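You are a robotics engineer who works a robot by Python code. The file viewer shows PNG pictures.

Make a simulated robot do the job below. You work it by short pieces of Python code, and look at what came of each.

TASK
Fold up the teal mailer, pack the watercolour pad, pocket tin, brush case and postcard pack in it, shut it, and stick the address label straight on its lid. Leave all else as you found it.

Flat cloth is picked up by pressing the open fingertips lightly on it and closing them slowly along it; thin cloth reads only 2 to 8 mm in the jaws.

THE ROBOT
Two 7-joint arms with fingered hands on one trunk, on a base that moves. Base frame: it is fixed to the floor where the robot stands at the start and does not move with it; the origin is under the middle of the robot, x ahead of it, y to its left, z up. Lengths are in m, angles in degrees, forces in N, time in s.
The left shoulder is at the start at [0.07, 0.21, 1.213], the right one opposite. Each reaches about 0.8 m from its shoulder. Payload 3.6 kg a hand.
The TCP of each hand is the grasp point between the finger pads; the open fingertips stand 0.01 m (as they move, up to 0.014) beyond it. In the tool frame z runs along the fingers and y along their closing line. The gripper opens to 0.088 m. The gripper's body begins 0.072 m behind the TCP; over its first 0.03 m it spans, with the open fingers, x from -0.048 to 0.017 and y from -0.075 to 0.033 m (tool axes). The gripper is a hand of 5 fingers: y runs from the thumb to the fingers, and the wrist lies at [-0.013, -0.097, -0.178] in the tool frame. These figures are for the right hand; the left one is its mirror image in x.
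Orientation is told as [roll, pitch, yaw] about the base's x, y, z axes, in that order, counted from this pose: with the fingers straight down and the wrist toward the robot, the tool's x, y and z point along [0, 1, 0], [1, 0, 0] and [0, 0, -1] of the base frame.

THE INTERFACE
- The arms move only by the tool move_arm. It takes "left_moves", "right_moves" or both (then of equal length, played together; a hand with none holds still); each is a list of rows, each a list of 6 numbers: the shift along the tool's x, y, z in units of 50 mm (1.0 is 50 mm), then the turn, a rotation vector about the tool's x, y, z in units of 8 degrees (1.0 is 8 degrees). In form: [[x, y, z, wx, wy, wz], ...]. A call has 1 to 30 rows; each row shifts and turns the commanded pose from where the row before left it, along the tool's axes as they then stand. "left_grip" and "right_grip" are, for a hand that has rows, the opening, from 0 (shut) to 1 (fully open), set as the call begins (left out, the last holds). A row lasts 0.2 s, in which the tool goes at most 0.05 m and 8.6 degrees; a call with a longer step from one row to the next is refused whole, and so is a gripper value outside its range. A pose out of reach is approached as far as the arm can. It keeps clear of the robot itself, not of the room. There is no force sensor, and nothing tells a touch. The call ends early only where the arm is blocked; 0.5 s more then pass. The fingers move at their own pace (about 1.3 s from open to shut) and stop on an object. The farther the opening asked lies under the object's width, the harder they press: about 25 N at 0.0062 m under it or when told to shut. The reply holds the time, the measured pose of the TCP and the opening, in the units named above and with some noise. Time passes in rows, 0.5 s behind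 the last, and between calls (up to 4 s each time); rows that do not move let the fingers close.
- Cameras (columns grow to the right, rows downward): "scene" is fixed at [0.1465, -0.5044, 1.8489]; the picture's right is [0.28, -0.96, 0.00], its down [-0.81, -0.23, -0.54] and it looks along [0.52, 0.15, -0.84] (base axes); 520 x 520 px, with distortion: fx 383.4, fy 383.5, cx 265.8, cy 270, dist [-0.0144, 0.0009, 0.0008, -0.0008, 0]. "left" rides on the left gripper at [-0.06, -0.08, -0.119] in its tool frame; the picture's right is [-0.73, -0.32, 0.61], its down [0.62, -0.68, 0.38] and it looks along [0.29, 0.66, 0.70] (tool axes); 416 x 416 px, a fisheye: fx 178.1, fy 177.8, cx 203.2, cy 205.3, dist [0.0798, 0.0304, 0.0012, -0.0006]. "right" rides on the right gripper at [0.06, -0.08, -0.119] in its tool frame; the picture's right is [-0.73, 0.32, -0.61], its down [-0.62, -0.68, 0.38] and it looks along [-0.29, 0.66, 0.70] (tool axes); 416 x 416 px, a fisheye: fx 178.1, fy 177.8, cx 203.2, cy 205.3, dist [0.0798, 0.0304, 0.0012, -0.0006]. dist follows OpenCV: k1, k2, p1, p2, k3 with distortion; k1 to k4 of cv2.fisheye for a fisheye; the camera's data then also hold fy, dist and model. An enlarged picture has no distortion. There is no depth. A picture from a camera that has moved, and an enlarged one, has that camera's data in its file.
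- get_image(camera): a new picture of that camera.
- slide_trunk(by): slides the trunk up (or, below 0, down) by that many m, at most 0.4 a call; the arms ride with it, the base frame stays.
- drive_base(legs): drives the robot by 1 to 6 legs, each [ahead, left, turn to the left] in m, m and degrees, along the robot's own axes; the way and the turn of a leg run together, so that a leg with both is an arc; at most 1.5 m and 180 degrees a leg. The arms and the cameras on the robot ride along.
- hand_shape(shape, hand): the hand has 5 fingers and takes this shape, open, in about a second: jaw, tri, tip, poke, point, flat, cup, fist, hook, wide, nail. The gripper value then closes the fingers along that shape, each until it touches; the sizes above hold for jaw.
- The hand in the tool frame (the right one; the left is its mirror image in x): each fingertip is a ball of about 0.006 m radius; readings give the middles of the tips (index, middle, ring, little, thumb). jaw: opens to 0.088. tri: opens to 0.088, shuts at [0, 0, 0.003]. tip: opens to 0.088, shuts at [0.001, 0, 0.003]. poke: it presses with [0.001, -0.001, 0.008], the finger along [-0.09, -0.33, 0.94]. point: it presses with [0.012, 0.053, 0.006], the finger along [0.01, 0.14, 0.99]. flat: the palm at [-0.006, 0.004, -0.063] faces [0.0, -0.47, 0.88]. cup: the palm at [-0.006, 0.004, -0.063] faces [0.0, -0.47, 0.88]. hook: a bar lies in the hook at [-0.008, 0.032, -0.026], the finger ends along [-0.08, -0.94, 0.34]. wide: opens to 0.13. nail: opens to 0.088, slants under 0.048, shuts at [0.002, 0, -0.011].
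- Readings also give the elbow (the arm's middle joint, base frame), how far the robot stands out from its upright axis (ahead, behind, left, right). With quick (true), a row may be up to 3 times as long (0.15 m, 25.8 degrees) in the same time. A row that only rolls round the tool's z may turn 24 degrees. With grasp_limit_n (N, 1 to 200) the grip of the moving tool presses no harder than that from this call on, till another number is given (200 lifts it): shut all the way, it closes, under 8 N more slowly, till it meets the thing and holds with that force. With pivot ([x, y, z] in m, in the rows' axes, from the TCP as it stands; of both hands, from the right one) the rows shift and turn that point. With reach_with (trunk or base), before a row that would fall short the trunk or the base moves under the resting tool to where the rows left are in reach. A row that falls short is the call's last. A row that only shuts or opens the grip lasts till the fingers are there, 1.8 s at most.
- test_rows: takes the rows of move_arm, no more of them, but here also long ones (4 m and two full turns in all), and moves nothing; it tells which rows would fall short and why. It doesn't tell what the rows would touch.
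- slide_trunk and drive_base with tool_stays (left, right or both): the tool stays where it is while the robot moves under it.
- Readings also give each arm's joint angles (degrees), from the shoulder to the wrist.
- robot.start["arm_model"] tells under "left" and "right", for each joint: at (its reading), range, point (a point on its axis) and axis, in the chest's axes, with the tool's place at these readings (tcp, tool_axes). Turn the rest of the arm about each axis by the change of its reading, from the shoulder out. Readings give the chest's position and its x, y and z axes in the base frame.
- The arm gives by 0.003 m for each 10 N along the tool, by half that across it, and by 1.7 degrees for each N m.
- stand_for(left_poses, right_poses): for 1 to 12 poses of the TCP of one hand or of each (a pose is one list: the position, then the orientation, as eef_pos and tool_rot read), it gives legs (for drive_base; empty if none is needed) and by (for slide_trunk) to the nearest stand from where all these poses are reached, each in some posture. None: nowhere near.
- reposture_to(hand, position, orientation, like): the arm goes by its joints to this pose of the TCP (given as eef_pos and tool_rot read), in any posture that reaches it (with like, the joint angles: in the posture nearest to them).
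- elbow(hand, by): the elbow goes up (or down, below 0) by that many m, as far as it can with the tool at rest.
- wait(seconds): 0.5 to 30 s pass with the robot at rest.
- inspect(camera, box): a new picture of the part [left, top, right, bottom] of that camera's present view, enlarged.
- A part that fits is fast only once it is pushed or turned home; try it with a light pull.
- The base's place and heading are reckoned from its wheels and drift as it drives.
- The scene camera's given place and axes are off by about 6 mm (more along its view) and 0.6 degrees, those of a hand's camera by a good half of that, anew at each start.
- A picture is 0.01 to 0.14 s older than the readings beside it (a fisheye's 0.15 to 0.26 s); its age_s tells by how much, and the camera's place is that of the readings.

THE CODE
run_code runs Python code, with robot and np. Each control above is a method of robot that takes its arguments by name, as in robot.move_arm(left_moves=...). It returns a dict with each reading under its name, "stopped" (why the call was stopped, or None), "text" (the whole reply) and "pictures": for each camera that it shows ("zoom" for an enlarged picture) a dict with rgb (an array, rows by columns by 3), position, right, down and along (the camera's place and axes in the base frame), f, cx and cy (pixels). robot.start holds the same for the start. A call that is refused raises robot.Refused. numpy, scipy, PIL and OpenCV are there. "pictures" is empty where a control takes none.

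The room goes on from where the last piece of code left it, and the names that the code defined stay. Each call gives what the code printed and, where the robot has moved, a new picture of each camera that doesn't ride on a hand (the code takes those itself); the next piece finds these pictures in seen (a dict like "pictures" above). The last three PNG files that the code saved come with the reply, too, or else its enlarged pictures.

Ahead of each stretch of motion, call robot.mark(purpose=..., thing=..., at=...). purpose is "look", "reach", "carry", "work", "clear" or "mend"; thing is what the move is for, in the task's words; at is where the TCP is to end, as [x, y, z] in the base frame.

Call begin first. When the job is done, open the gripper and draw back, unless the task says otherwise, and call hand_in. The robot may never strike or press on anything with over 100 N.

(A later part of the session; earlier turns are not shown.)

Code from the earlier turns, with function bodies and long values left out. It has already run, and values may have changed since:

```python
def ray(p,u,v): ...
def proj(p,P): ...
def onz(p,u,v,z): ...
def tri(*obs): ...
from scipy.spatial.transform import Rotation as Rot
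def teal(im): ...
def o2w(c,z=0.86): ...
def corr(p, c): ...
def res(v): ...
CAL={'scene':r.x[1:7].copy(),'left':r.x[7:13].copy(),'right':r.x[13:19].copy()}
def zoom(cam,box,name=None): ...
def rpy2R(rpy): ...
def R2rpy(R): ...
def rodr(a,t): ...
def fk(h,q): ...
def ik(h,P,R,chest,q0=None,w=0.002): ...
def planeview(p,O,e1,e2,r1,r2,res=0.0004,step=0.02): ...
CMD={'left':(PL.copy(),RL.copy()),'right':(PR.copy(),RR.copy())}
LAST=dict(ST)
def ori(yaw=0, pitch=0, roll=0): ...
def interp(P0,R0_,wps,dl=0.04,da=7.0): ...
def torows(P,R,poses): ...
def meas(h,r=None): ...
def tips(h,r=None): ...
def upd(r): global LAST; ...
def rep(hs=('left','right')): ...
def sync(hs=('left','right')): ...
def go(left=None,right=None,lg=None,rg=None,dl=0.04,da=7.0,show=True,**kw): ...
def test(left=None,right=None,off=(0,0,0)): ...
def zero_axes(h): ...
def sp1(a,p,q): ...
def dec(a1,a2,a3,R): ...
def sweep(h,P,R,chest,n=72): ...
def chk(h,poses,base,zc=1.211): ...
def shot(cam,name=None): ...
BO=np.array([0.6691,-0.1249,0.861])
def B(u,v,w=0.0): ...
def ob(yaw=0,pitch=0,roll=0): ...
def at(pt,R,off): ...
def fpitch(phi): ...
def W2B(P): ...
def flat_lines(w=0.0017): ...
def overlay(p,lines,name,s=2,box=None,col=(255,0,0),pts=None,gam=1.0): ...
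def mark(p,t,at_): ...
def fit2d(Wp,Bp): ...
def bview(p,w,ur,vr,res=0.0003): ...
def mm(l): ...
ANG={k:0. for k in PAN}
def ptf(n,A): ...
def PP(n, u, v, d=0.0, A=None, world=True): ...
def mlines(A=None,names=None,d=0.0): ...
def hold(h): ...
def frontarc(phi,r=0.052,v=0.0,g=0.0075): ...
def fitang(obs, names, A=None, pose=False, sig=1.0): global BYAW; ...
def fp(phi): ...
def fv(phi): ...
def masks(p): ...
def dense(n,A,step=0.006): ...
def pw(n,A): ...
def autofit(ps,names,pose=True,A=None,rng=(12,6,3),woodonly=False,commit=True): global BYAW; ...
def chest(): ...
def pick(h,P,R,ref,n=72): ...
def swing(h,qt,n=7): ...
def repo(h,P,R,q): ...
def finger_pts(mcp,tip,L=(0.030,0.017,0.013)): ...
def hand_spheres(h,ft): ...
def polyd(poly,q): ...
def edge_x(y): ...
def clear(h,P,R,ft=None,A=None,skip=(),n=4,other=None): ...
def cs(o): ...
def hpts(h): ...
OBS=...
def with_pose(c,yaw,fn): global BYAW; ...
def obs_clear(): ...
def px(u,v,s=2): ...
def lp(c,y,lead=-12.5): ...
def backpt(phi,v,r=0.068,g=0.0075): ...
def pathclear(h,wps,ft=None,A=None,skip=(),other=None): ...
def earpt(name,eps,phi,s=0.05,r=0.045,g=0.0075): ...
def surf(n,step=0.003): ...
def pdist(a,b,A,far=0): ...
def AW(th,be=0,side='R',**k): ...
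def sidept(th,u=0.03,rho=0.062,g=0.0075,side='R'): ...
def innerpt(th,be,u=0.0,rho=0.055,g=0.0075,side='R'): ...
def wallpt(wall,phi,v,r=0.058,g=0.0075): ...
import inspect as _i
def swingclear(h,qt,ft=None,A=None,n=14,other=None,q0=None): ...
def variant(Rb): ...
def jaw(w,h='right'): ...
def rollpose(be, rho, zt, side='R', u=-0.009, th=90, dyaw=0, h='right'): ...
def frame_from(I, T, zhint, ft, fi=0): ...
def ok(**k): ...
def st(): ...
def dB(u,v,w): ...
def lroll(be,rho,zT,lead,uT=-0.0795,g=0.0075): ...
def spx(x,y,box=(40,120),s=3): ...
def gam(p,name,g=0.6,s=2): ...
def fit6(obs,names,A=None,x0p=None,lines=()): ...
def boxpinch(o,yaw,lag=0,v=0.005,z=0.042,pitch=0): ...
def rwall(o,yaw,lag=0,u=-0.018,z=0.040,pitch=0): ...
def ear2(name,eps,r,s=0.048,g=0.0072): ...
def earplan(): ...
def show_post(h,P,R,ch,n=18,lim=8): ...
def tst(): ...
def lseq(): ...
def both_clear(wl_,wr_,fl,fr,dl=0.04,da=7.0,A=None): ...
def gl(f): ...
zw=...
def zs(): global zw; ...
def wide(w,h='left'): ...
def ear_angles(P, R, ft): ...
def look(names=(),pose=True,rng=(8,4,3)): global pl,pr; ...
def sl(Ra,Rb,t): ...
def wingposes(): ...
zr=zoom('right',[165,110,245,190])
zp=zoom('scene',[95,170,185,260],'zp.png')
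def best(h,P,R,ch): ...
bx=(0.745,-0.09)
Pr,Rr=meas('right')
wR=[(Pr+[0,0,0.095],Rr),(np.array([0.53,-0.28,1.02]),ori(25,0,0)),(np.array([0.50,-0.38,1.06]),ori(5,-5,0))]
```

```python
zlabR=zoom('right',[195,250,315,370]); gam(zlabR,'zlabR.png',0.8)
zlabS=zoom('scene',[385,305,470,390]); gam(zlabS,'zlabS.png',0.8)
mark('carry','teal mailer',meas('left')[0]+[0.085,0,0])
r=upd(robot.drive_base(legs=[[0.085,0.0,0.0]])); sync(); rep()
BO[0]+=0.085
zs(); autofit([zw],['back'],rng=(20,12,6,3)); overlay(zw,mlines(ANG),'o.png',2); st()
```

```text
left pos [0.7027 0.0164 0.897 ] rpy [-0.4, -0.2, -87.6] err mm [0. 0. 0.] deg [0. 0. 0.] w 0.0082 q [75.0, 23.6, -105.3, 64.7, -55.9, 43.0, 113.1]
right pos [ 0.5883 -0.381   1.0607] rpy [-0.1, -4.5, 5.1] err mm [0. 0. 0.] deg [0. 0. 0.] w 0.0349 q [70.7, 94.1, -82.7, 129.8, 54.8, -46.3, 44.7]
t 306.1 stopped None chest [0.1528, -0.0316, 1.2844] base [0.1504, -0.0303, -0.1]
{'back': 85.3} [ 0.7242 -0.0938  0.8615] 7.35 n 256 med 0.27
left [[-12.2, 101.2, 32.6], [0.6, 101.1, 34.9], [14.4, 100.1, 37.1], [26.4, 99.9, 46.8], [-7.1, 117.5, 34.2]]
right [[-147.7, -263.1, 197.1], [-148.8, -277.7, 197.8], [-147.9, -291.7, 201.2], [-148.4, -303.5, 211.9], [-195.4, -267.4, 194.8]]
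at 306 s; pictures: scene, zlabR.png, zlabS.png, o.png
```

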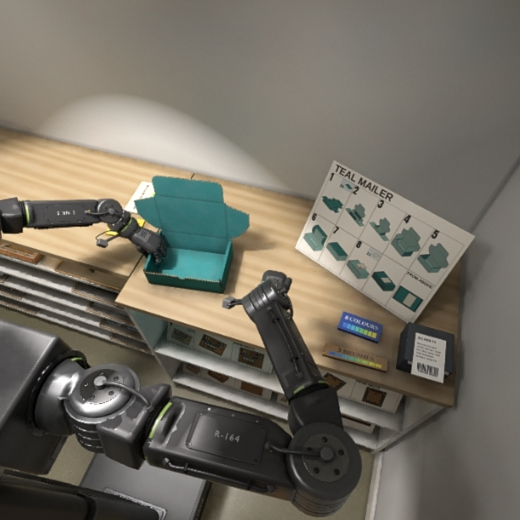

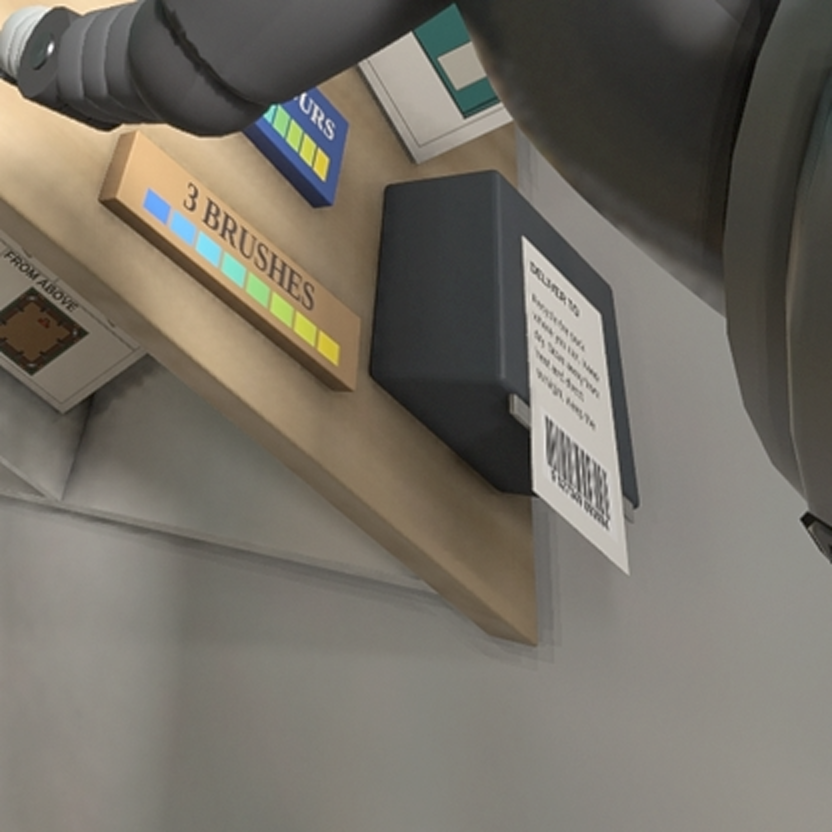

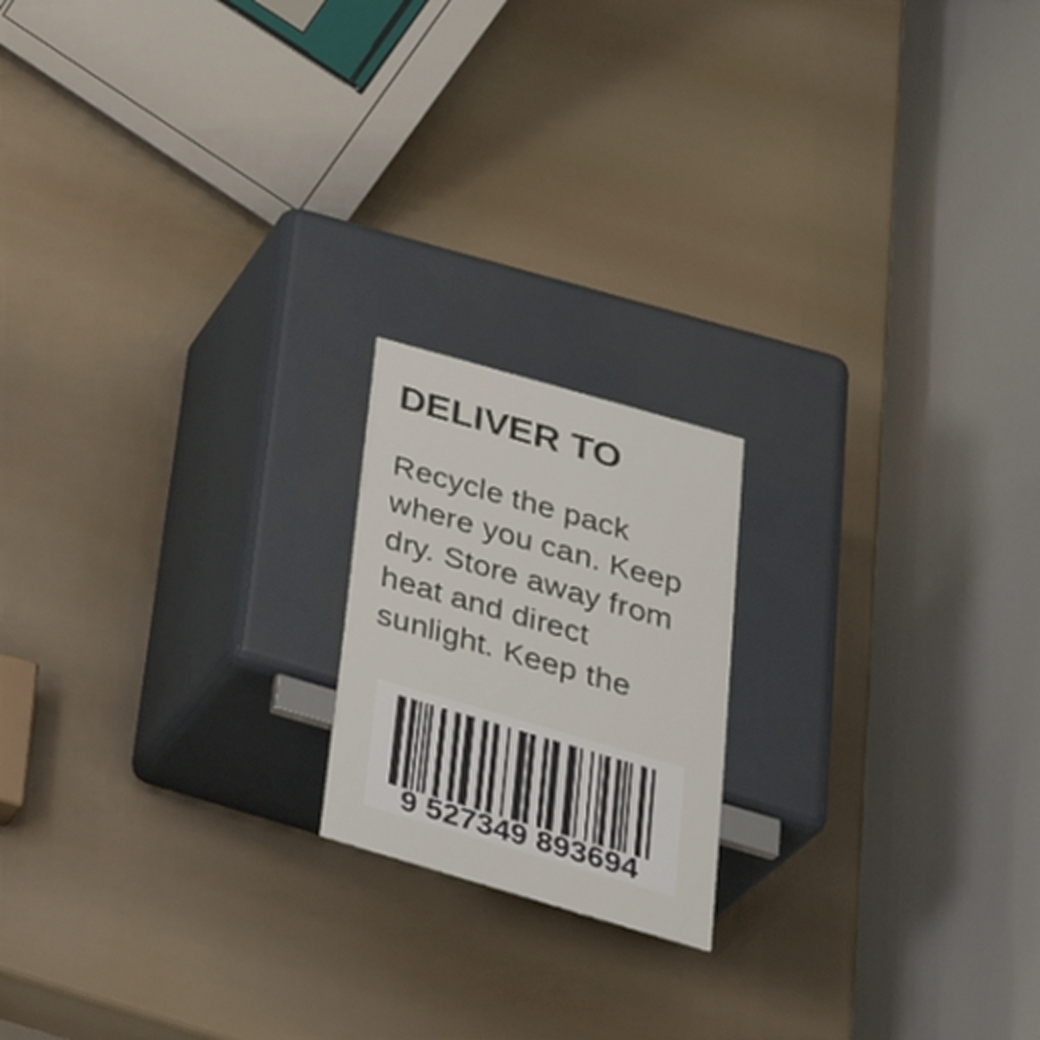

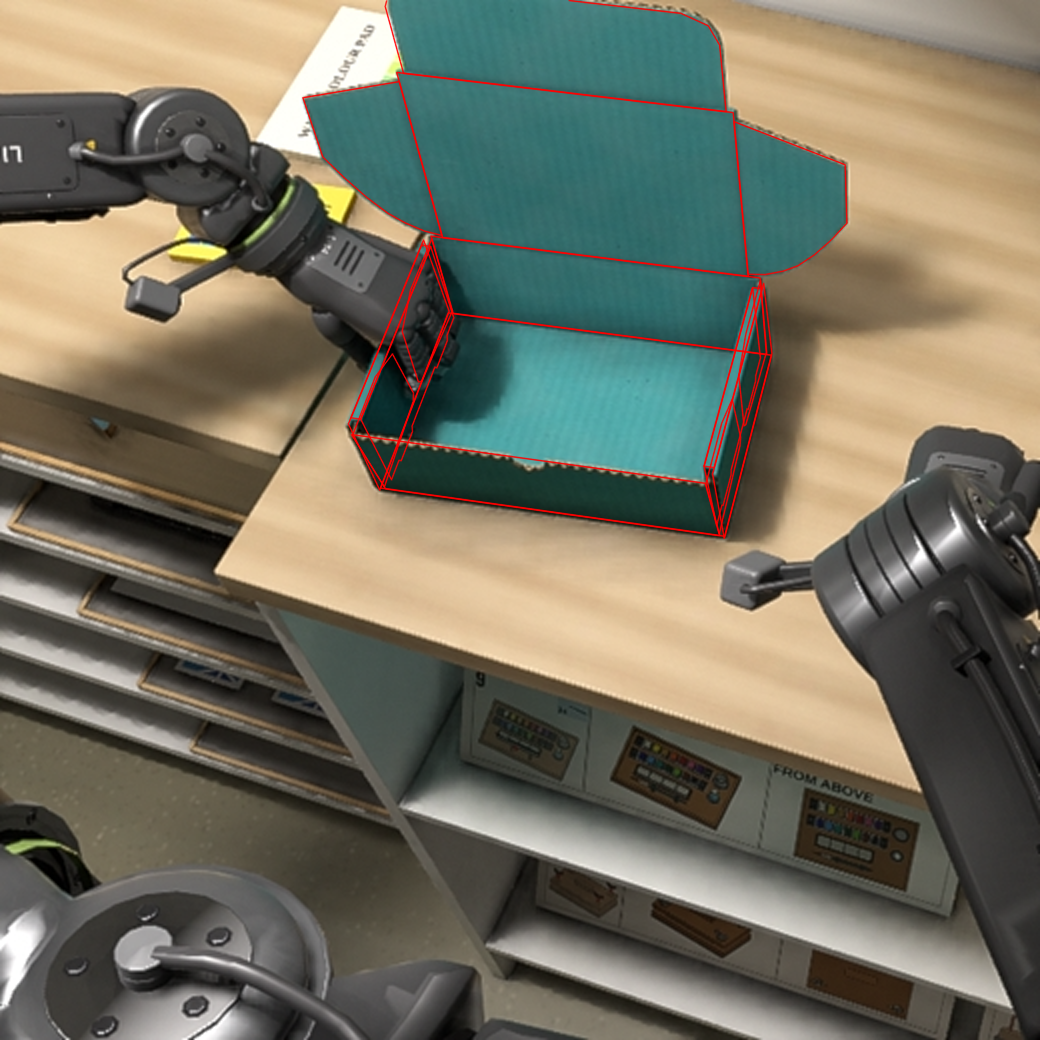

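```python
Pl,Rl=CMD['left']
R2=Rot.from_euler('z',-9,degrees=True).as_matrix()@Rl
go(left=[(Pl+[0.003,0,0],R2)],da=4,show=False)
Pl,Rl=CMD['left']
mark('clear','teal mailer',Pl+[0,0,0.06])
go(left=[(Pl+[0,0,0.002],Rl,0.001),(Pl+[0,0,0.065],Rl,0.03)],lg=0.035/0.13,show=False)
wL=[(np.array([0.715,0.10,1.02]),ori(-92,0,2)),(np.array([0.765,0.175,1.06]),ori(-88,0,5))]
BYAW=-1; BO[:2]=(0.71,-0.094)
print(pathclear('left',wL,wide(0.128)))
if ok(left=wL):
    mark('reach','watercolour pad',[0.945,0.17,0.862])
    go(left=wL,lg=1.0)
    zs(); autofit([zw],['back'],rng=(20,12,6,3)); overlay(zw,mlines(ANG),'o.png',2)
```

```text
dustL/lit6:25 at 15/21
left pos [0.7646 0.1722 1.0639] rpy [4.9, -0.1, -87.9] err mm [-0.4 -2.8  3.9] deg [-0.1  0.1  0.1] w 0.1298 q [89.6, 39.0, -97.9, 60.9, -51.3, 66.1, 102.3]
t 311.8 stopped None chest [0.1532, -0.0315, 1.2849] base [0.1504, -0.0303, -0.1]
{'back': 85.1} [ 0.7034 -0.0952  0.8615] -3.71 n 314 med 0.21
at 312 s; pictures: scene, o.png
```

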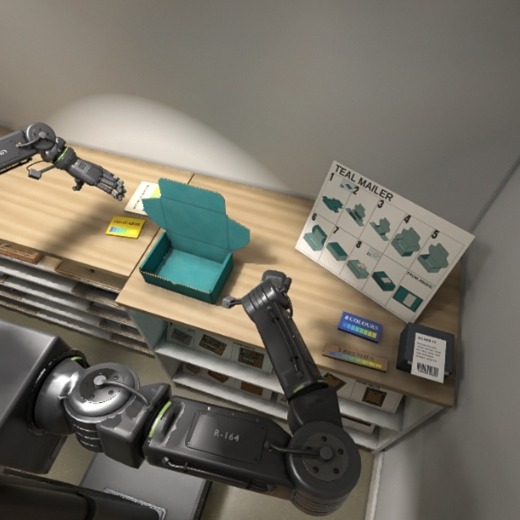

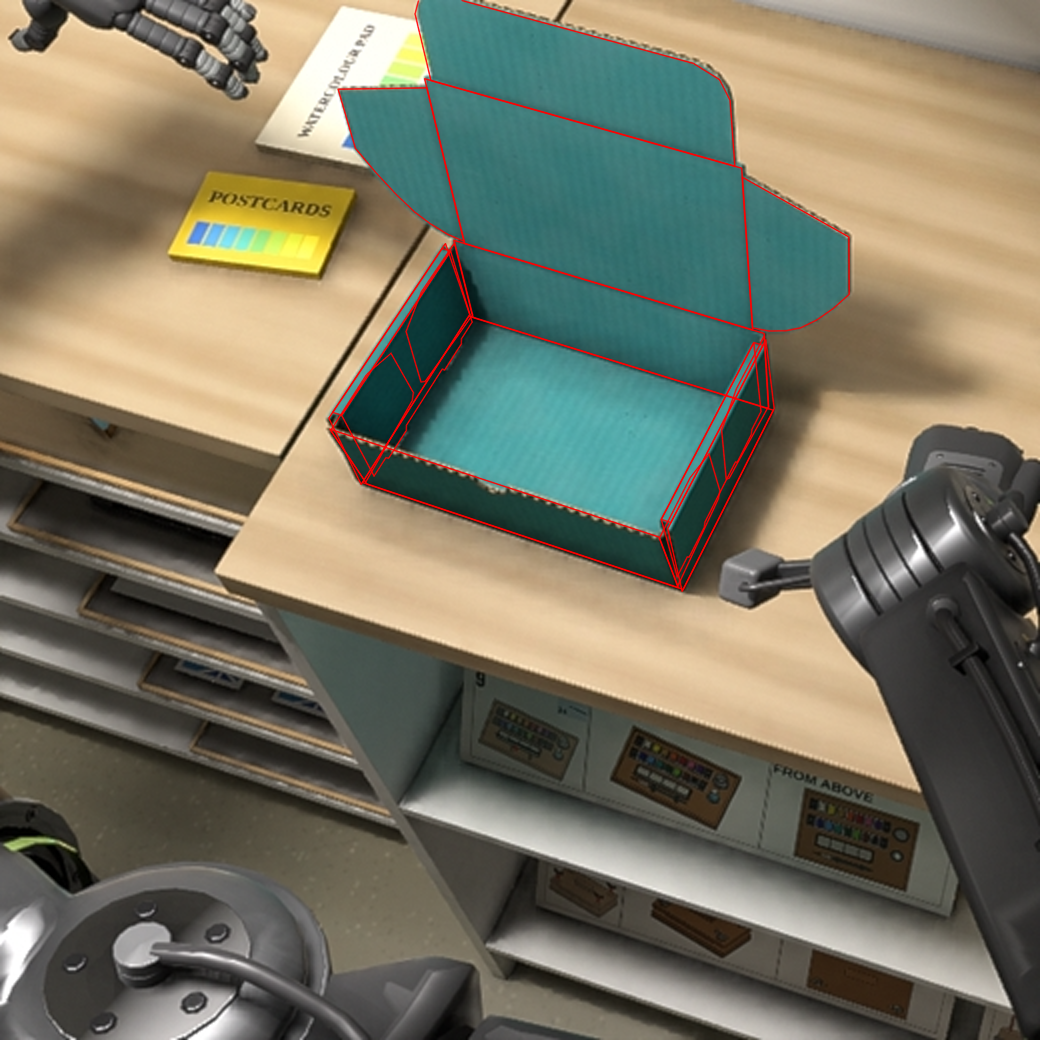

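```python
plA=shot('left','lA.png')
r=upd(robot.drive_base(legs=[[0.155,0.0,0.0]])); print(r['stopped'])
r=upd(robot.slide_trunk(by=-0.10)); sync(); rep()
plB=shot('left','lB.png')
print({k:v for k,v in LAST.items() if 'stand' in k or 'out' in k})
```

```text
stopped in leg 1: the robot was blocked (the scanner: something stands in the base's way); the commanded pose is now the measured one
left pos [0.9065 0.1715 0.9637] rpy [5.0, 0.0, -88.0] err mm [0. 0. 0.] deg [0. 0. 0.] w 0.1298 q [89.9, 39.1, -98.2, 61.1, -51.3, 66.0, 102.4]
right pos [ 0.7287 -0.3812  0.9621] rpy [0.0, -4.5, 5.1] err mm [0. 0. 0.] deg [0. 0. 0.] w 0.0349 q [69.1, 94.1, -80.8, 129.9, 55.1, -46.5, 44.7]
t 319.2 stopped None chest [0.2932, -0.0304, 1.1838] base [0.2919, -0.0315, -0.2]
{'stands out': [0.662, 0.267, 0.446, 0.585]}
at 319 s; pictures: scene, lA.png, lB.png
```

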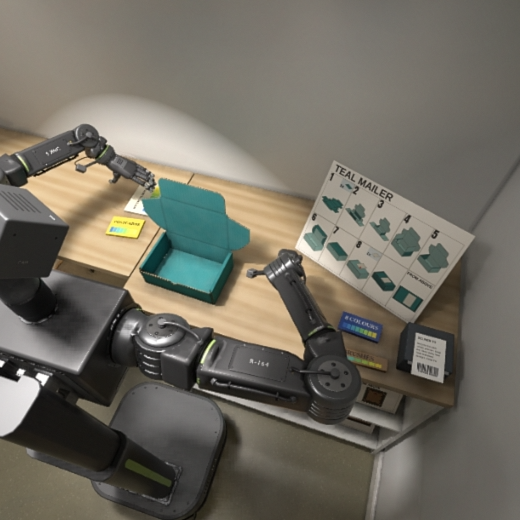

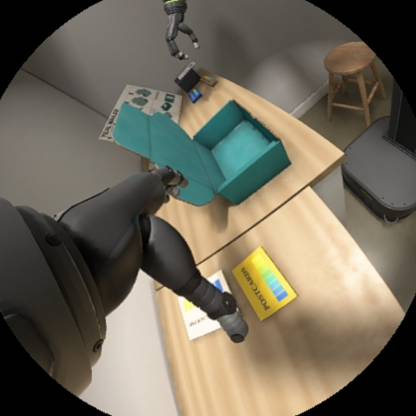

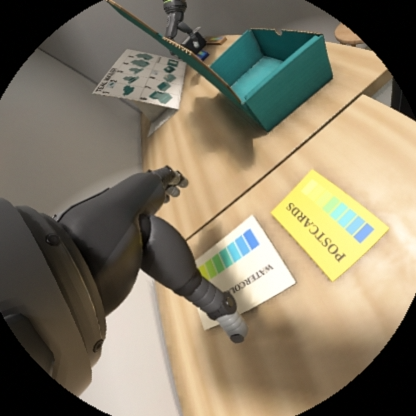

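```python
zpad=zoom('left',[180,200,310,335]); gam(zpad,'zpad.png',1.6)
zpost=zoom('left',[262,160,398,290]); gam(zpost,'zpost.png',1.3)
overlay(plB,[np.c_[np.r_[OBS[k],OBS[k][:1]],np.full(5,BO[2]+0.008)] for k in ('pad','post')]+mlines(ANG),'o2.png',2)
```

```text
at 319 s; pictures: zpad.png, zpost.png, o2.png
```

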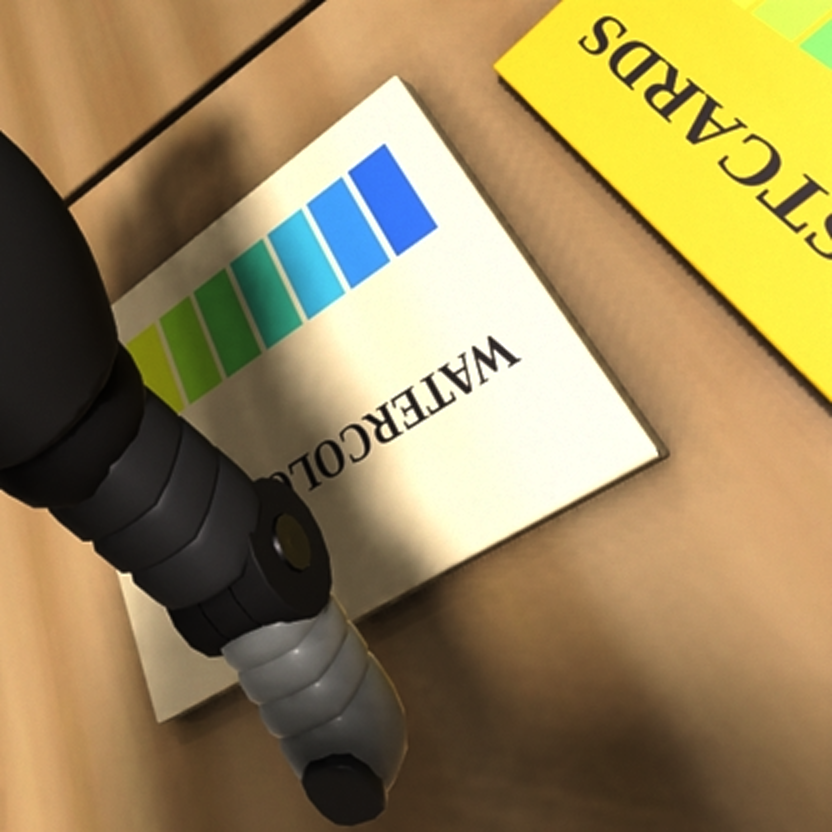

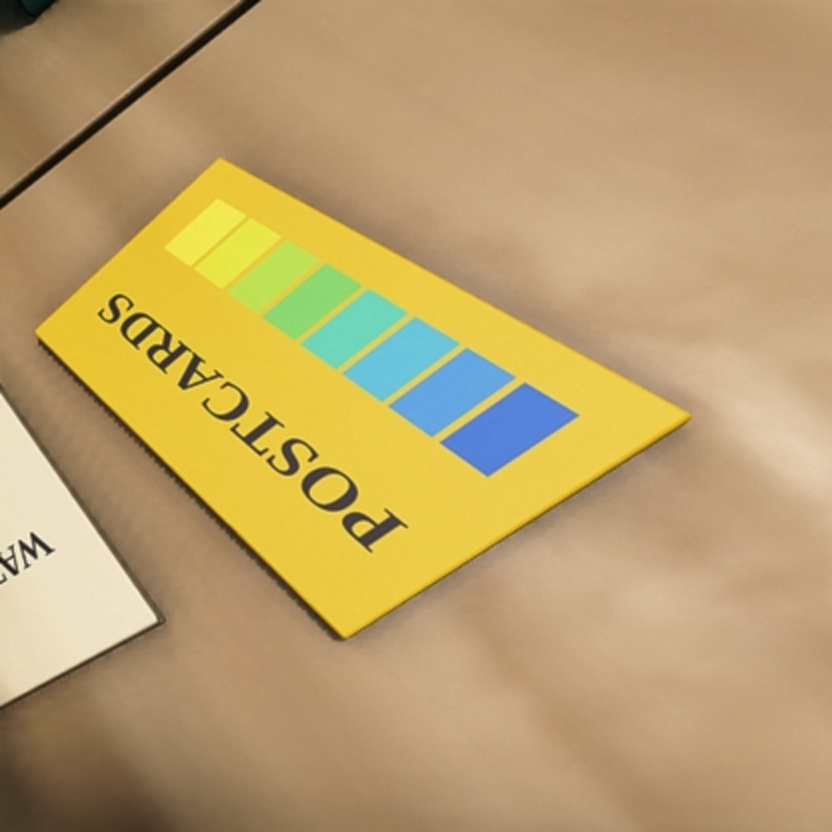

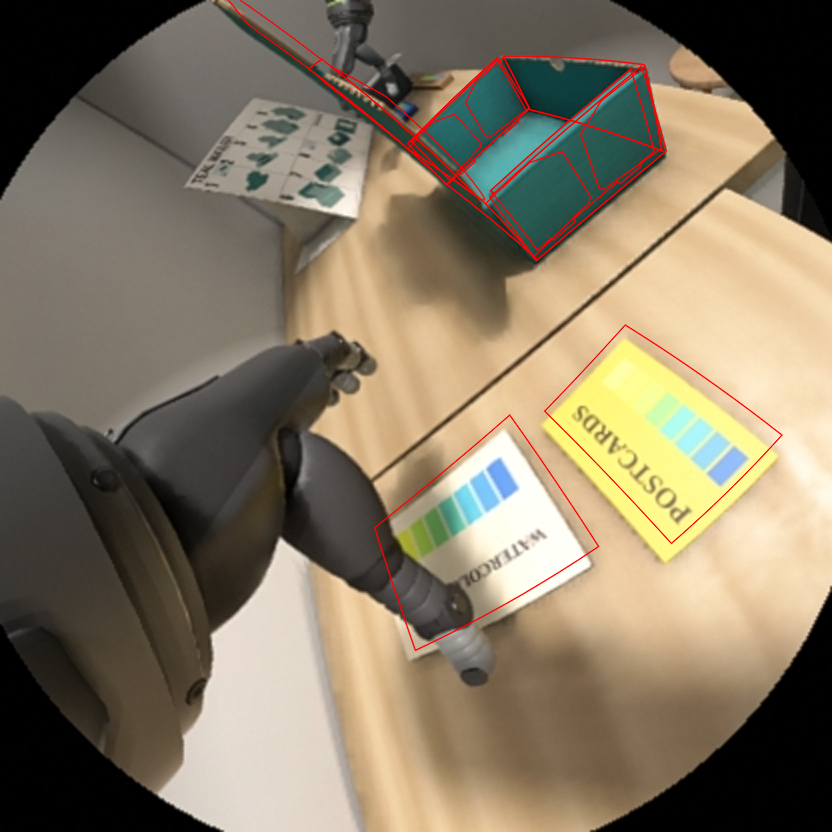

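```python
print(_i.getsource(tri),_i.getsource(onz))
zq=zoom('scene',[100,205,155,250]); gam(zq,'zq.png',1.0)
for nm,a,b in (('pad far-left',(274,66),px(159,723)),('pad near-left',(167,233),px(660,455)),('post far-left',(110,267),px(343,638))):
    pcam=zpad if 'pad' in nm else zpost
    print(nm,tri([(zp,a),(pcam,b)]) if tri.__code__.co_argcount==1 else tri(zp,a,pcam,b))
```

```text
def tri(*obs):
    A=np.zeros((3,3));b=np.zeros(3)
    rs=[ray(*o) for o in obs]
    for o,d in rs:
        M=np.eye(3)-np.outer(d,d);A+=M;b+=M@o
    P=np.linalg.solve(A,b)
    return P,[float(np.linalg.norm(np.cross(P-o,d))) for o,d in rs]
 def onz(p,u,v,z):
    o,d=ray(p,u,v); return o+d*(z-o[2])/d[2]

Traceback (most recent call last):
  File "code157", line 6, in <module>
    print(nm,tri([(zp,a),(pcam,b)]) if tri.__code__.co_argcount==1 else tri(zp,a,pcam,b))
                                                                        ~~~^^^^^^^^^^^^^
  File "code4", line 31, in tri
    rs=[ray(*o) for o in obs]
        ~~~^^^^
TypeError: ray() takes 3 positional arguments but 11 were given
at 319 s; pictures: zq.png
```

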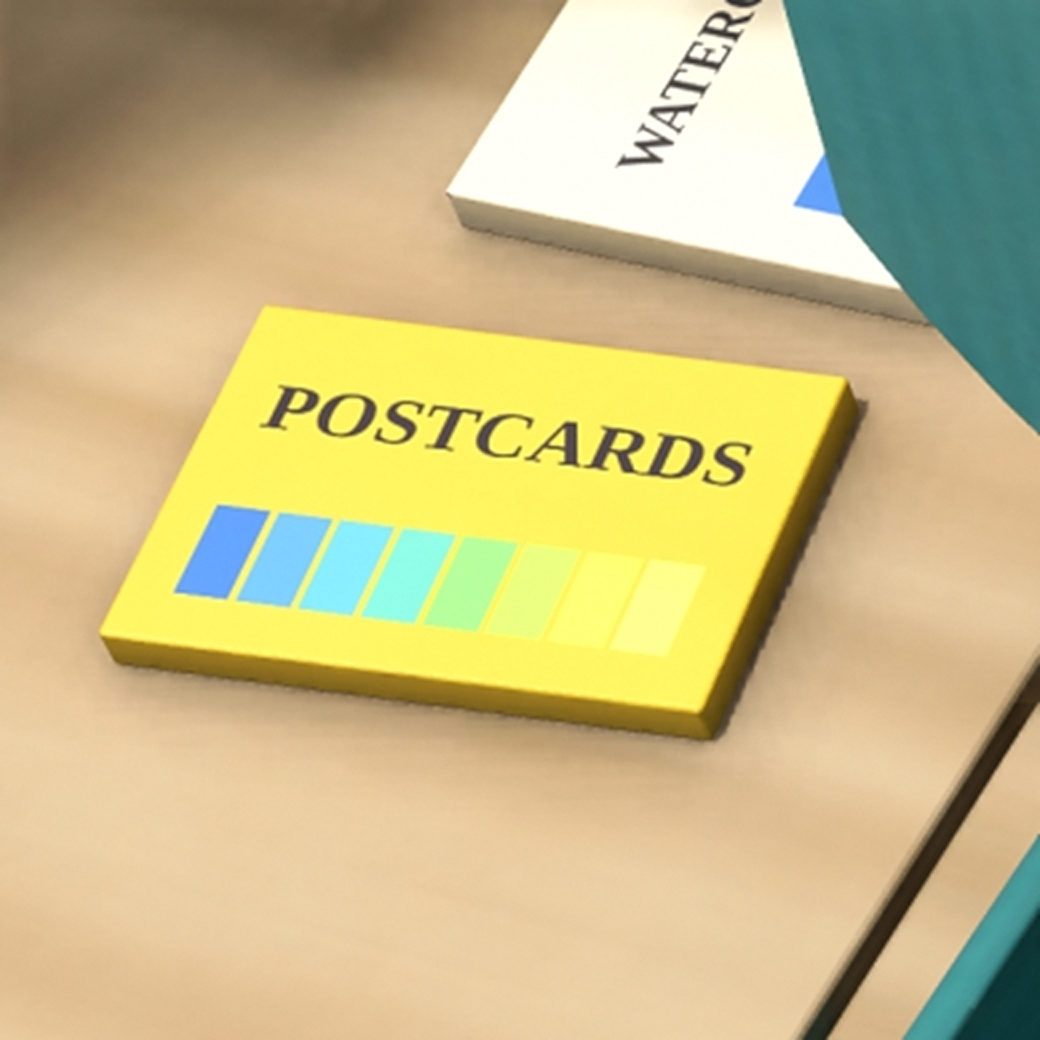

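```python
def T3(*o):
    P,e=tri(*[(p,)+tuple(q) for p,q in o]); print(np.round(P,4),np.round(np.array(e)*1000,1)); return P
pFL=T3((zp,(274,66)),(zpad,px(159,723))); pNL=T3((zq,px(447,193)),(zpad,px(660,455)))
cFL=T3((zq,px(265,306)),(zpost,px(343,638))); cFR=T3((zq,px(848,378)),(zpost,px(36,332))); cNR=T3((zq,px(701,715)),(zpost,px(220,158))); cNL=T3((zq,px(100,636)),(zpost,px(690,417)))
def thick(p,top,bot,Ptop):
    o,d=ray(p,*bot); t=np.linalg.lstsq(np.c_[d,[0,0,1]],Ptop-o,rcond=None)[0]; return t[1]
print('th pad',thick(zq,None,px(465,227),onz(zq,*px(447,193),pNL[2])),'post',thick(zq,None,px(116,663),onz(zq,*px(100,636),cNL[2])),thick(zq,None,px(713,741),onz(zq,*px(701,715),cNR[2])))
for z in (0.8715,):
    print([np.round(onz(zpad,*px(*q),z),4) for q in ((159,723),(660,455),(396,75))],np.round(onz(zp,427,96,z),4))
    print([np.round(onz(zpost,*px(*q),z-0.001),4) for q in ((343,638),(36,332),(220,158),(690,417))])
```

```text
[1.0318 0.2307 0.8645] [2. 2.]
[0.8839 0.2276 0.8633] [1.2 1.2]
[0.8502 0.2465 0.8622] [1. 1.]
[0.8636 0.1369 0.8638] [1. 1.]
[0.7861 0.1263 0.8635] [1. 1.]
[0.7724 0.2363 0.8622] [0.5 0.5]
th pad 0.00934243249193521 post 0.007595582711714671 0.007274111114098456
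[array([1.0281, 0.2312, 0.8715]), array([0.8831, 0.2278, 0.8715]), array([0.8857, 0.1247, 0.8715])] [1.0257 0.1208 0.8715]
[array([0.8504, 0.2459, 0.8705]), array([0.8635, 0.1398, 0.8705]), array([0.7884, 0.1296, 0.8705]), array([0.7752, 0.2364, 0.8705])]
at 319 s; pictures: none, as the robot has not moved
```

```python
za=zoom('left',[320,40,410,130]); gam(za,'za.png',0.8)
zb=zoom('scene',[105,250,165,310]); gam(zb,'zb.png',0.8)
```

```text
at 319 s; pictures: za.png, zb.png
```

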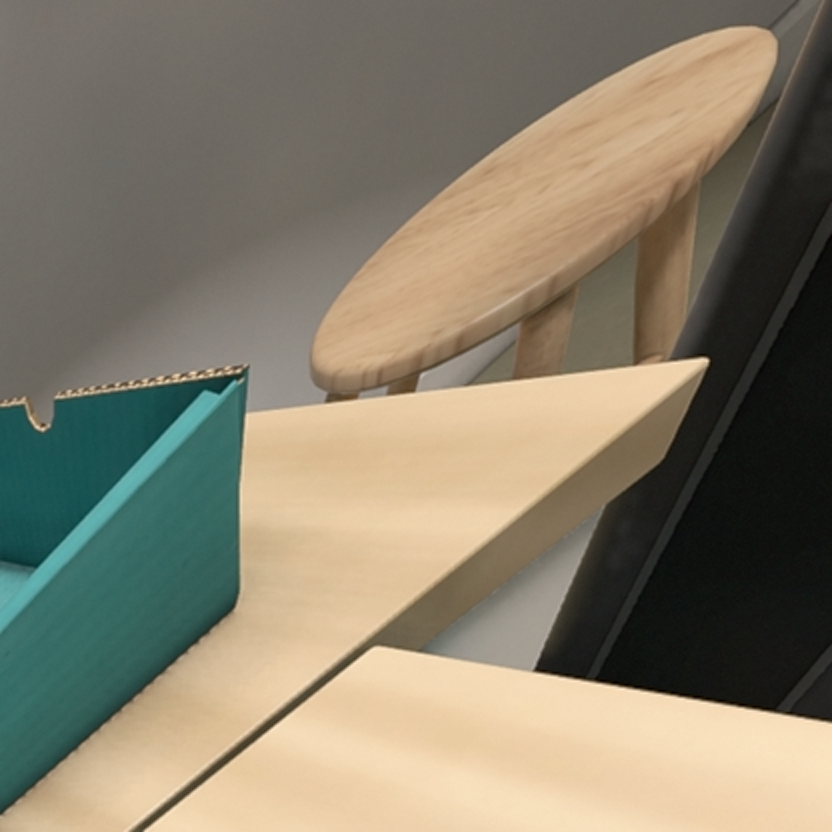

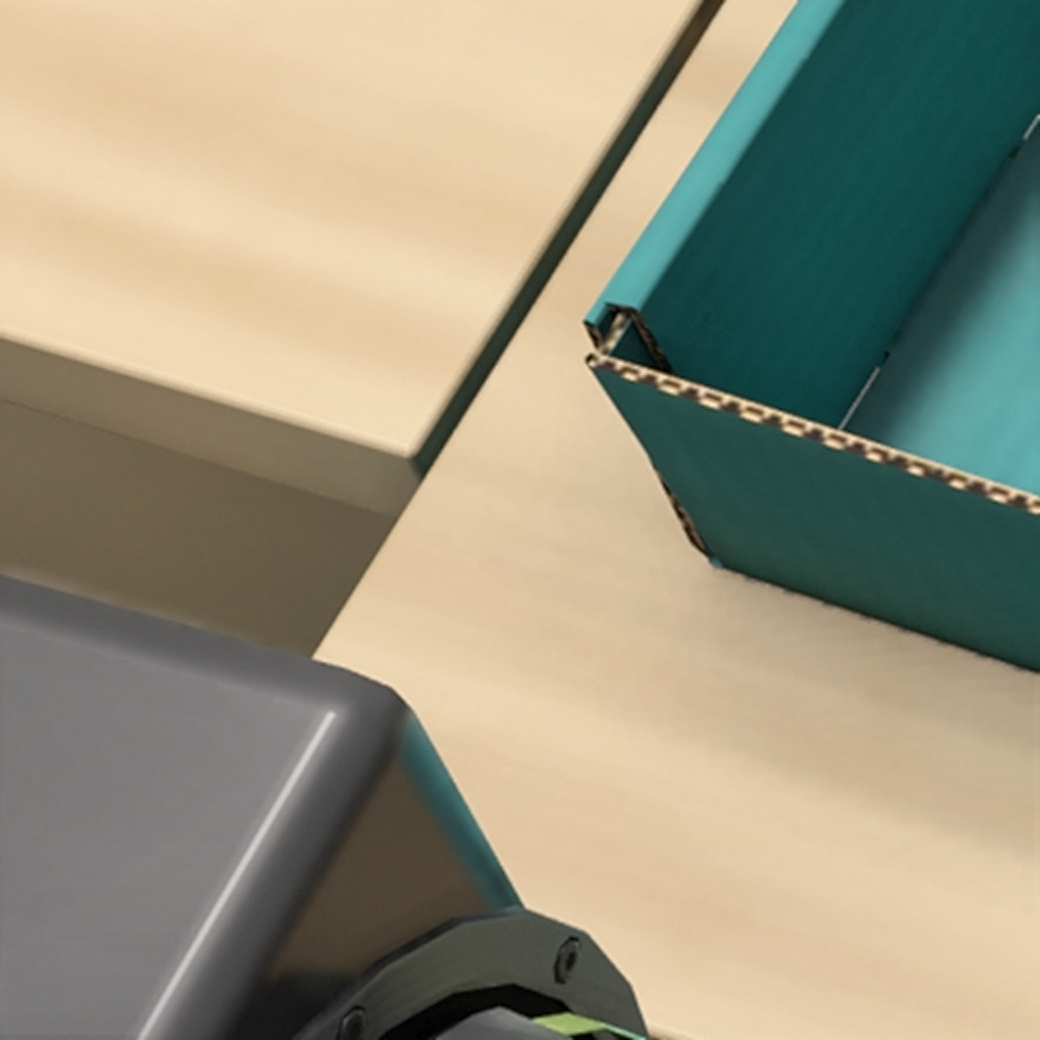

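```python
T3((zb,px(413,455)),(za,px(377,646)))   # left table corner
T3((zw,px(215,575)),(za,px(708,358)))   # right table corner
T3((zb,px(714,567)),(za,px(238,606)))   # box front-left foot
T3((zb,px(590,358)),(za,px(248,366)))   # front wall top-left
print(B(-0.0725,0.1135,0),PP('front',-0.145,0.1095))
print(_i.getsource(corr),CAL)
# same corners from the earlier left picture (higher, before the drive)
for nm,P in (('pNL',pNL),('cFL',cFL),('cNL',cNL),('cNR',cNR)): print(nm,proj(plA,P))
overlay(plA,[np.array([cFL,cFR,cNR,cNL,cFL])],'o2.png',4,box=[170,220,320,350])
```

```text
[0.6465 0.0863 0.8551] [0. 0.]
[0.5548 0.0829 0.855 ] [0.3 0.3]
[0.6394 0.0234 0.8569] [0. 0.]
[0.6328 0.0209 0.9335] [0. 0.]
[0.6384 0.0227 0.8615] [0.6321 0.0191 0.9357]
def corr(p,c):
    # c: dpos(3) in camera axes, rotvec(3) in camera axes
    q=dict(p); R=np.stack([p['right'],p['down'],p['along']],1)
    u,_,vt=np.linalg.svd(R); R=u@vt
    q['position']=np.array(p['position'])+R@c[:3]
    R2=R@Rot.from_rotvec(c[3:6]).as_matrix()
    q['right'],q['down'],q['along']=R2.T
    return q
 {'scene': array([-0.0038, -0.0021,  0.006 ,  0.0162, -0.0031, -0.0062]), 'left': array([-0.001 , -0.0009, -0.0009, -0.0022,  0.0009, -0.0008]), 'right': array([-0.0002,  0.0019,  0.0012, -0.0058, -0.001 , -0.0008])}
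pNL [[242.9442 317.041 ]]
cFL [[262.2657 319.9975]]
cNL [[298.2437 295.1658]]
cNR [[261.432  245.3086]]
at 319 s; pictures: o2.png
```

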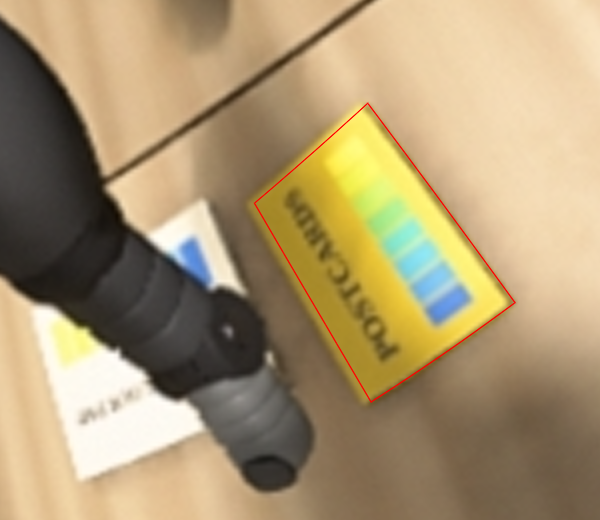

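```python
PADC=np.array([0.9569,0.178]); PADY=1.4
Rp=ori(PADY-90,0,3)
Pg=np.array([PADC[0]-0.007,PADC[1]-0.0002,BO[2]+0.0005])
w=[(Pg+[-0.008,0,0.05],Rp),(Pg+[0,0,0.022],Rp,0.02)]
print(test(left=w+[(Pg,Rp)])[:300])
if ok(left=w+[(Pg,Rp)]):
    go(left=w,lg=0.116/0.13); print(np.round(tips('left'),4),LAST['left_fingertips'])
    zpad=zoom('left',[110,110,330,330]); 
    padq=np.array([[1.0281,0.2312],[0.8831,0.2278],[0.8857,0.1247],[1.0307,0.1281],[1.0281,0.2312]])
    overlay(zpad,[np.c_[padq,np.full(5,0.8708)]],'o2.png',2,pts=tips('left'))
```

```text
left hand would fall short: row 2, 3 (row 2: joint 6 at its end (1 is at the shoulder); short by 0.014 m and 0.0 degrees; the last pose is in reach with the trunk moved by -0.1 m; with reach_with the robot looks for a place from which the rows are in reach)
left fingertips at the last pose, as now b
TEST left : left hand would fall short: row 2, 3 (row 2: joint 6 at its end (1 is at the shoulder); short by 0.014 m and 0.0 degrees; the last pose is in reach with the trunk moved by -0.1 m; with reach_with the robot looks for a place from which the rows are in reach)
left fingertips at the last pose, as now bent (base frame): [[0.946, 0.107, 0.875], [0.961, 0.106, 0.873], [0.974, 0.107, 0.877], [0.989, 0.11
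at 319 s; pictures: scene
```

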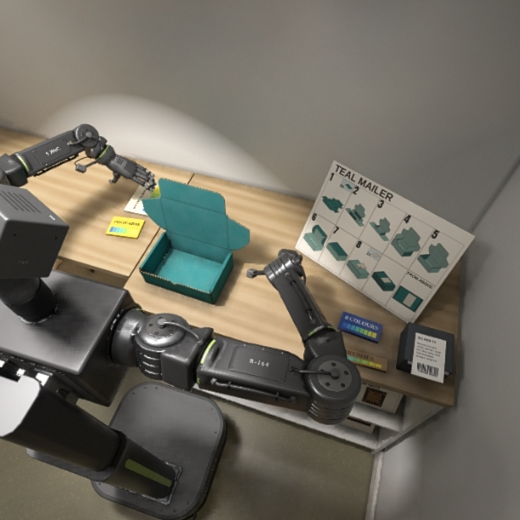

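```python
for dz in (0.04,0.07):
  for roll,xo in ((3,0.007),(5,0.007),(5,0.012),(7,0.01)):
    Rp=ori(PADY-90,0,roll); Pg=np.array([PADC[0]-xo,PADC[1],BO[2]+0.0005])
    print(dz,roll,xo,test(left=[(Pg+[0,0,0.022],Rp),(Pg-[0,0,0.003],Rp)],off=np.array([0,0,-dz]))[:70].replace('\n',' '),best('left',Pg,Rp,chest()-[0,0,dz]))
```

```text
0.04 3 0.007 left hand would fall short: row 2 (row 2: joint 6 at its end (1 is at  NONE
0.04 5 0.007 every row is in reach left fingertips at the last pose, as now bent (b mg 5 [83, 16, -117, 15, 155, -76, -102] e[0.66 0.24 1.1 ] | mg 6 [85, 14, -138, 15, -4, 75, 75] e[0.66 0.24 1.1 ]
0.04 5 0.012 every row is in reach left fingertips at the last pose, as now bent (b mg 10 [86, 20, -117, 26, 154, -71, -99] e[0.66 0.26 1.11] | mg 11 [88, 19, -128, 26, -16, 70, 78] e[0.66 0.26 1.11]
0.04 7 0.01 every row is in reach left fingertips at the last pose, as now bent (b mg 13 [84, 24, -107, 31, 143, -68, -97] e[0.65 0.28 1.11] | mg 15 [89, 21, -128, 31, -16, 66, 78] e[0.65 0.27 1.12]
0.07 3 0.007 every row is in reach left fingertips at the last pose, as now bent (b NONE
0.07 5 0.007 every row is in reach left fingertips at the last pose, as now bent (b mg 8 [89, 20, -118, 26, 154, -73, -98] e[0.66 0.26 1.09] | mg 9 [91, 19, -128, 26, -16, 72, 80] e[0.66 0.26 1.1 ]
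0.07 5 0.012 every row is in reach left fingertips at the last pose, as now bent (b mg 11 [90, 23, -118, 32, 153, -70, -96] e[0.65 0.28 1.1 ] | mg 12 [92, 21, -129, 32, -16, 69, 81] e[0.66 0.27 1.11]
0.07 7 0.01 every row is in reach left fingertips at the last pose, as now bent (b mg 12 [88, 26, -107, 36, 142, -69, -94] e[0.65 0.29 1.09] | mg 15 [94, 23, -129, 36, -17, 66, 80] e[0.65 0.28 1.11]
at 319 s; pictures: scene
```

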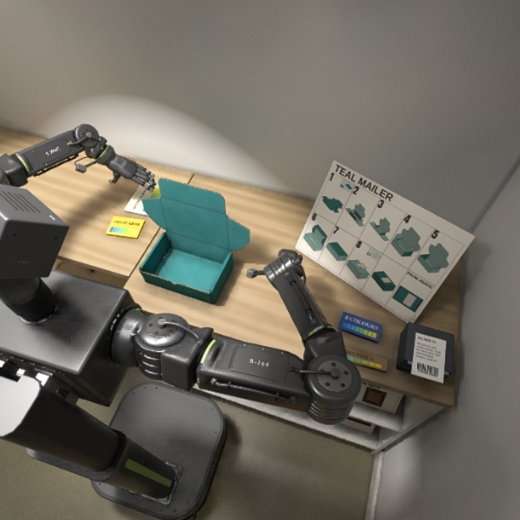

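```python
r=upd(robot.slide_trunk(by=-0.045)); sync()
Rp=ori(PADY-90,0,5); Pg=np.array([PADC[0]-0.009,PADC[1],BO[2]+0.0005])
w=[(Pg+[-0.008,0,0.04],Rp),(Pg+[0,0,0.02],Rp,0.02)]
if ok(left=w+[(Pg-[0,0,0.002],Rp)]):
    go(left=w,lg=0.116/0.13); print(np.round(tips('left'),4),LAST['left_fingertips'])
    zpad=zoom('left',[130,110,350,330]); 
    padq=np.array([[1.0281,0.2312],[0.8831,0.2278],[0.8857,0.1247],[1.0307,0.1281],[1.0281,0.2312]])
    overlay(zpad,[np.c_[padq,np.full(5,0.8708)]],'o2.png',2,pts=tips('left'))
```

```text
left pos [0.9494 0.1765 0.881 ] rpy [4.8, 0.0, -88.6] err mm [ 1.5 -1.5 -1. ] deg [-0.   0.2 -0. ] w 0.1195 q [83.5, 24.3, -95.3, 30.9, -48.6, 73.8, 87.9]
t 321.5 stopped None chest [0.2945, -0.0305, 1.14] base [0.2919, -0.0315, -0.2]
[[0.9452 0.1147 0.8864]
 [0.9597 0.1141 0.8868]
 [0.9734 0.1128 0.8915]
 [0.9847 0.1166 0.911 ]
 [0.9471 0.2383 0.8879]] [[-0.0052, 0.0617, -0.0059], [0.0092, 0.0626, -0.005], [0.0232, 0.0643, -0.0086], [0.0362, 0.0607, -0.0271], [-0.0002, -0.0618, -0.0069]]
at 322 s; pictures: scene, o2.png
```

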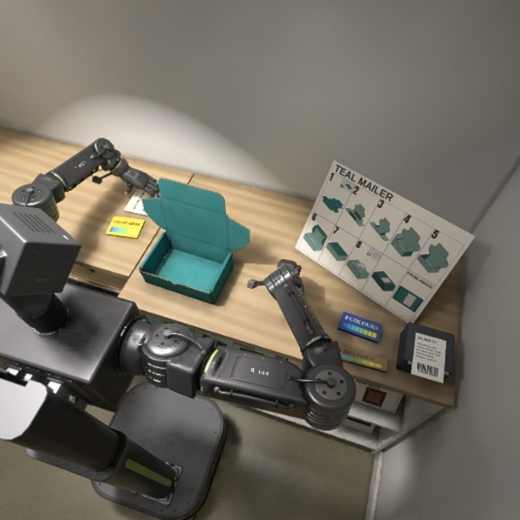

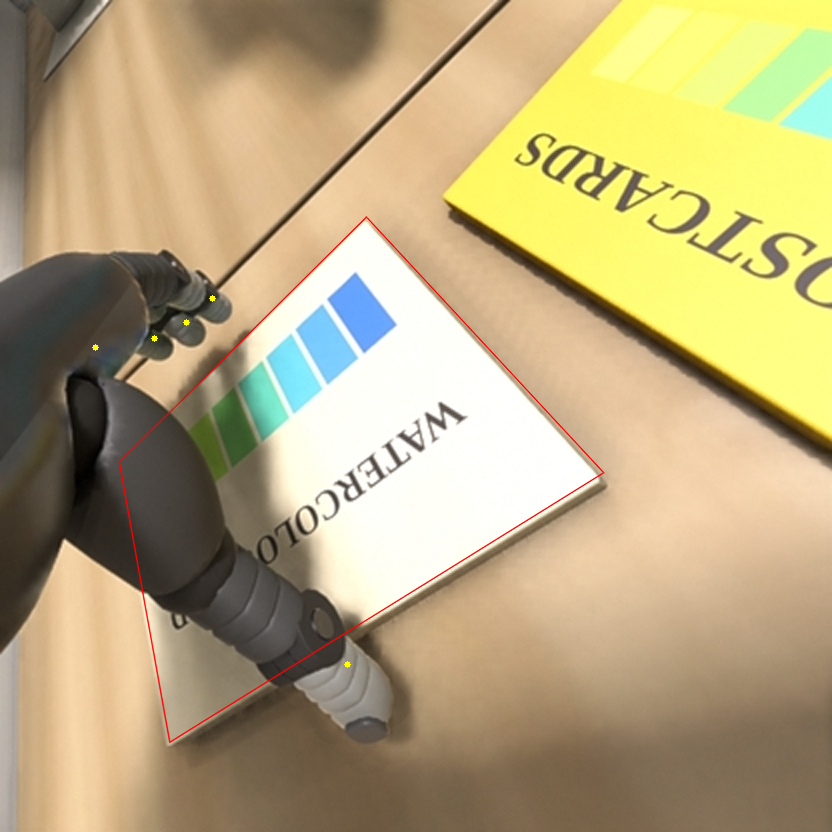

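```python
Pl,Rl=CMD['left']
go(left=[(Pl+[0,0.002,-0.012],Rl,0.012),(Pl+[0,0.002,-0.0195],Rl,0.004)]); print(np.round(tips('left'),4))
zpad=zoom('left',[130,110,350,330]); gam(zpad,'o2.png',1.0)
```

```text
left pos [0.9484 0.1792 0.8623] rpy [4.9, -0.1, -88.7] err mm [ 0.5 -0.8 -0.2] deg [-0.1  0.1 -0.1] w 0.1159 q [81.5, 23.0, -94.9, 27.8, -48.3, 73.6, 85.4]
t 323.0 stopped None chest [0.2943, -0.0305, 1.14] base [0.2919, -0.0315, -0.2]
[[0.9443 0.1152 0.8693]
 [0.9579 0.1158 0.8679]
 [0.9722 0.1154 0.873 ]
 [0.9844 0.1197 0.8915]
 [0.9463 0.2436 0.8693]]
at 323 s; pictures: scene, o2.png
```

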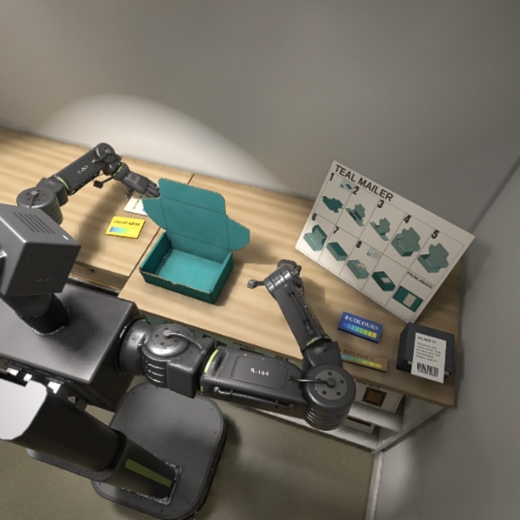

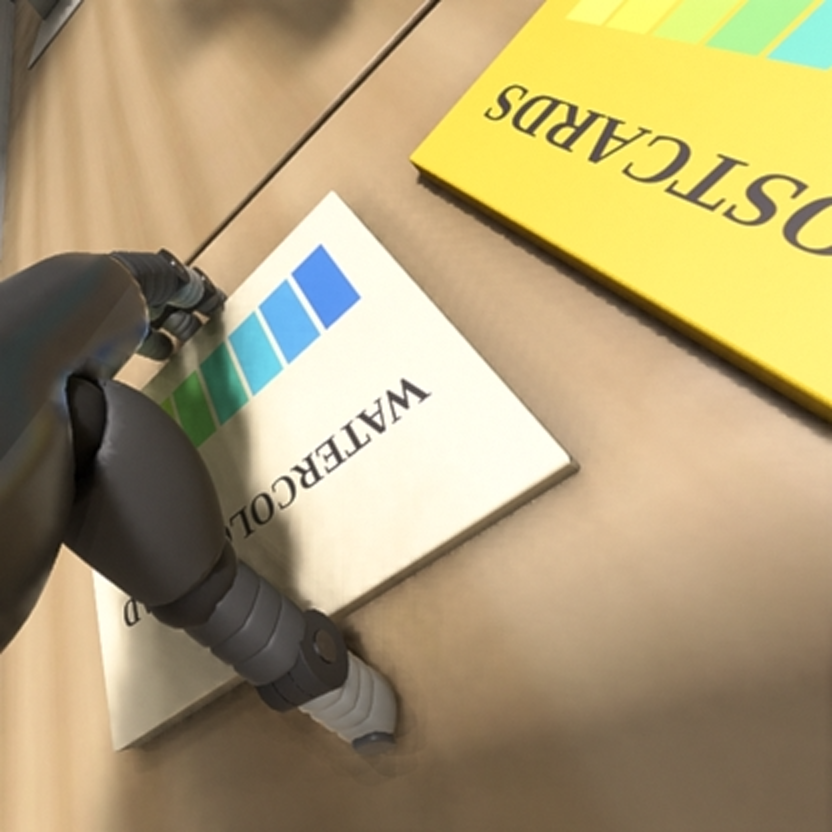

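```python
go(left=hold('left'),lg=0.085/0.13,grasp_limit_n=14); print(np.round(tips('left'),4),LAST['left_fingertips'])
zpad=zoom('left',[130,110,350,330]); gam(zpad,'o2.png',1.0)
```

```text
left pos [0.9483 0.1777 0.8646] rpy [5.0, -0.4, -88.7] err mm [ 0.4 -2.3  2.1] deg [-0.4 -0.  -0.1] w 0.1036 q [81.5, 23.1, -94.7, 27.6, -48.0, 73.8, 85.1]
t 324.4 stopped None chest [0.2947, -0.0312, 1.1403] base [0.2919, -0.0315, -0.2]
[[0.9444 0.1194 0.8678]
 [0.9603 0.1198 0.8669]
 [0.9726 0.121  0.8701]
 [0.9846 0.1285 0.8848]
 [0.9458 0.2344 0.8666]] [[-0.005, 0.0582, -0.0032], [0.0108, 0.0582, -0.001], [0.0234, 0.0573, -0.0031], [0.0368, 0.0502, -0.0167], [-0.001, -0.0567, -0.0025]]
at 324 s; pictures: scene, o2.png
```

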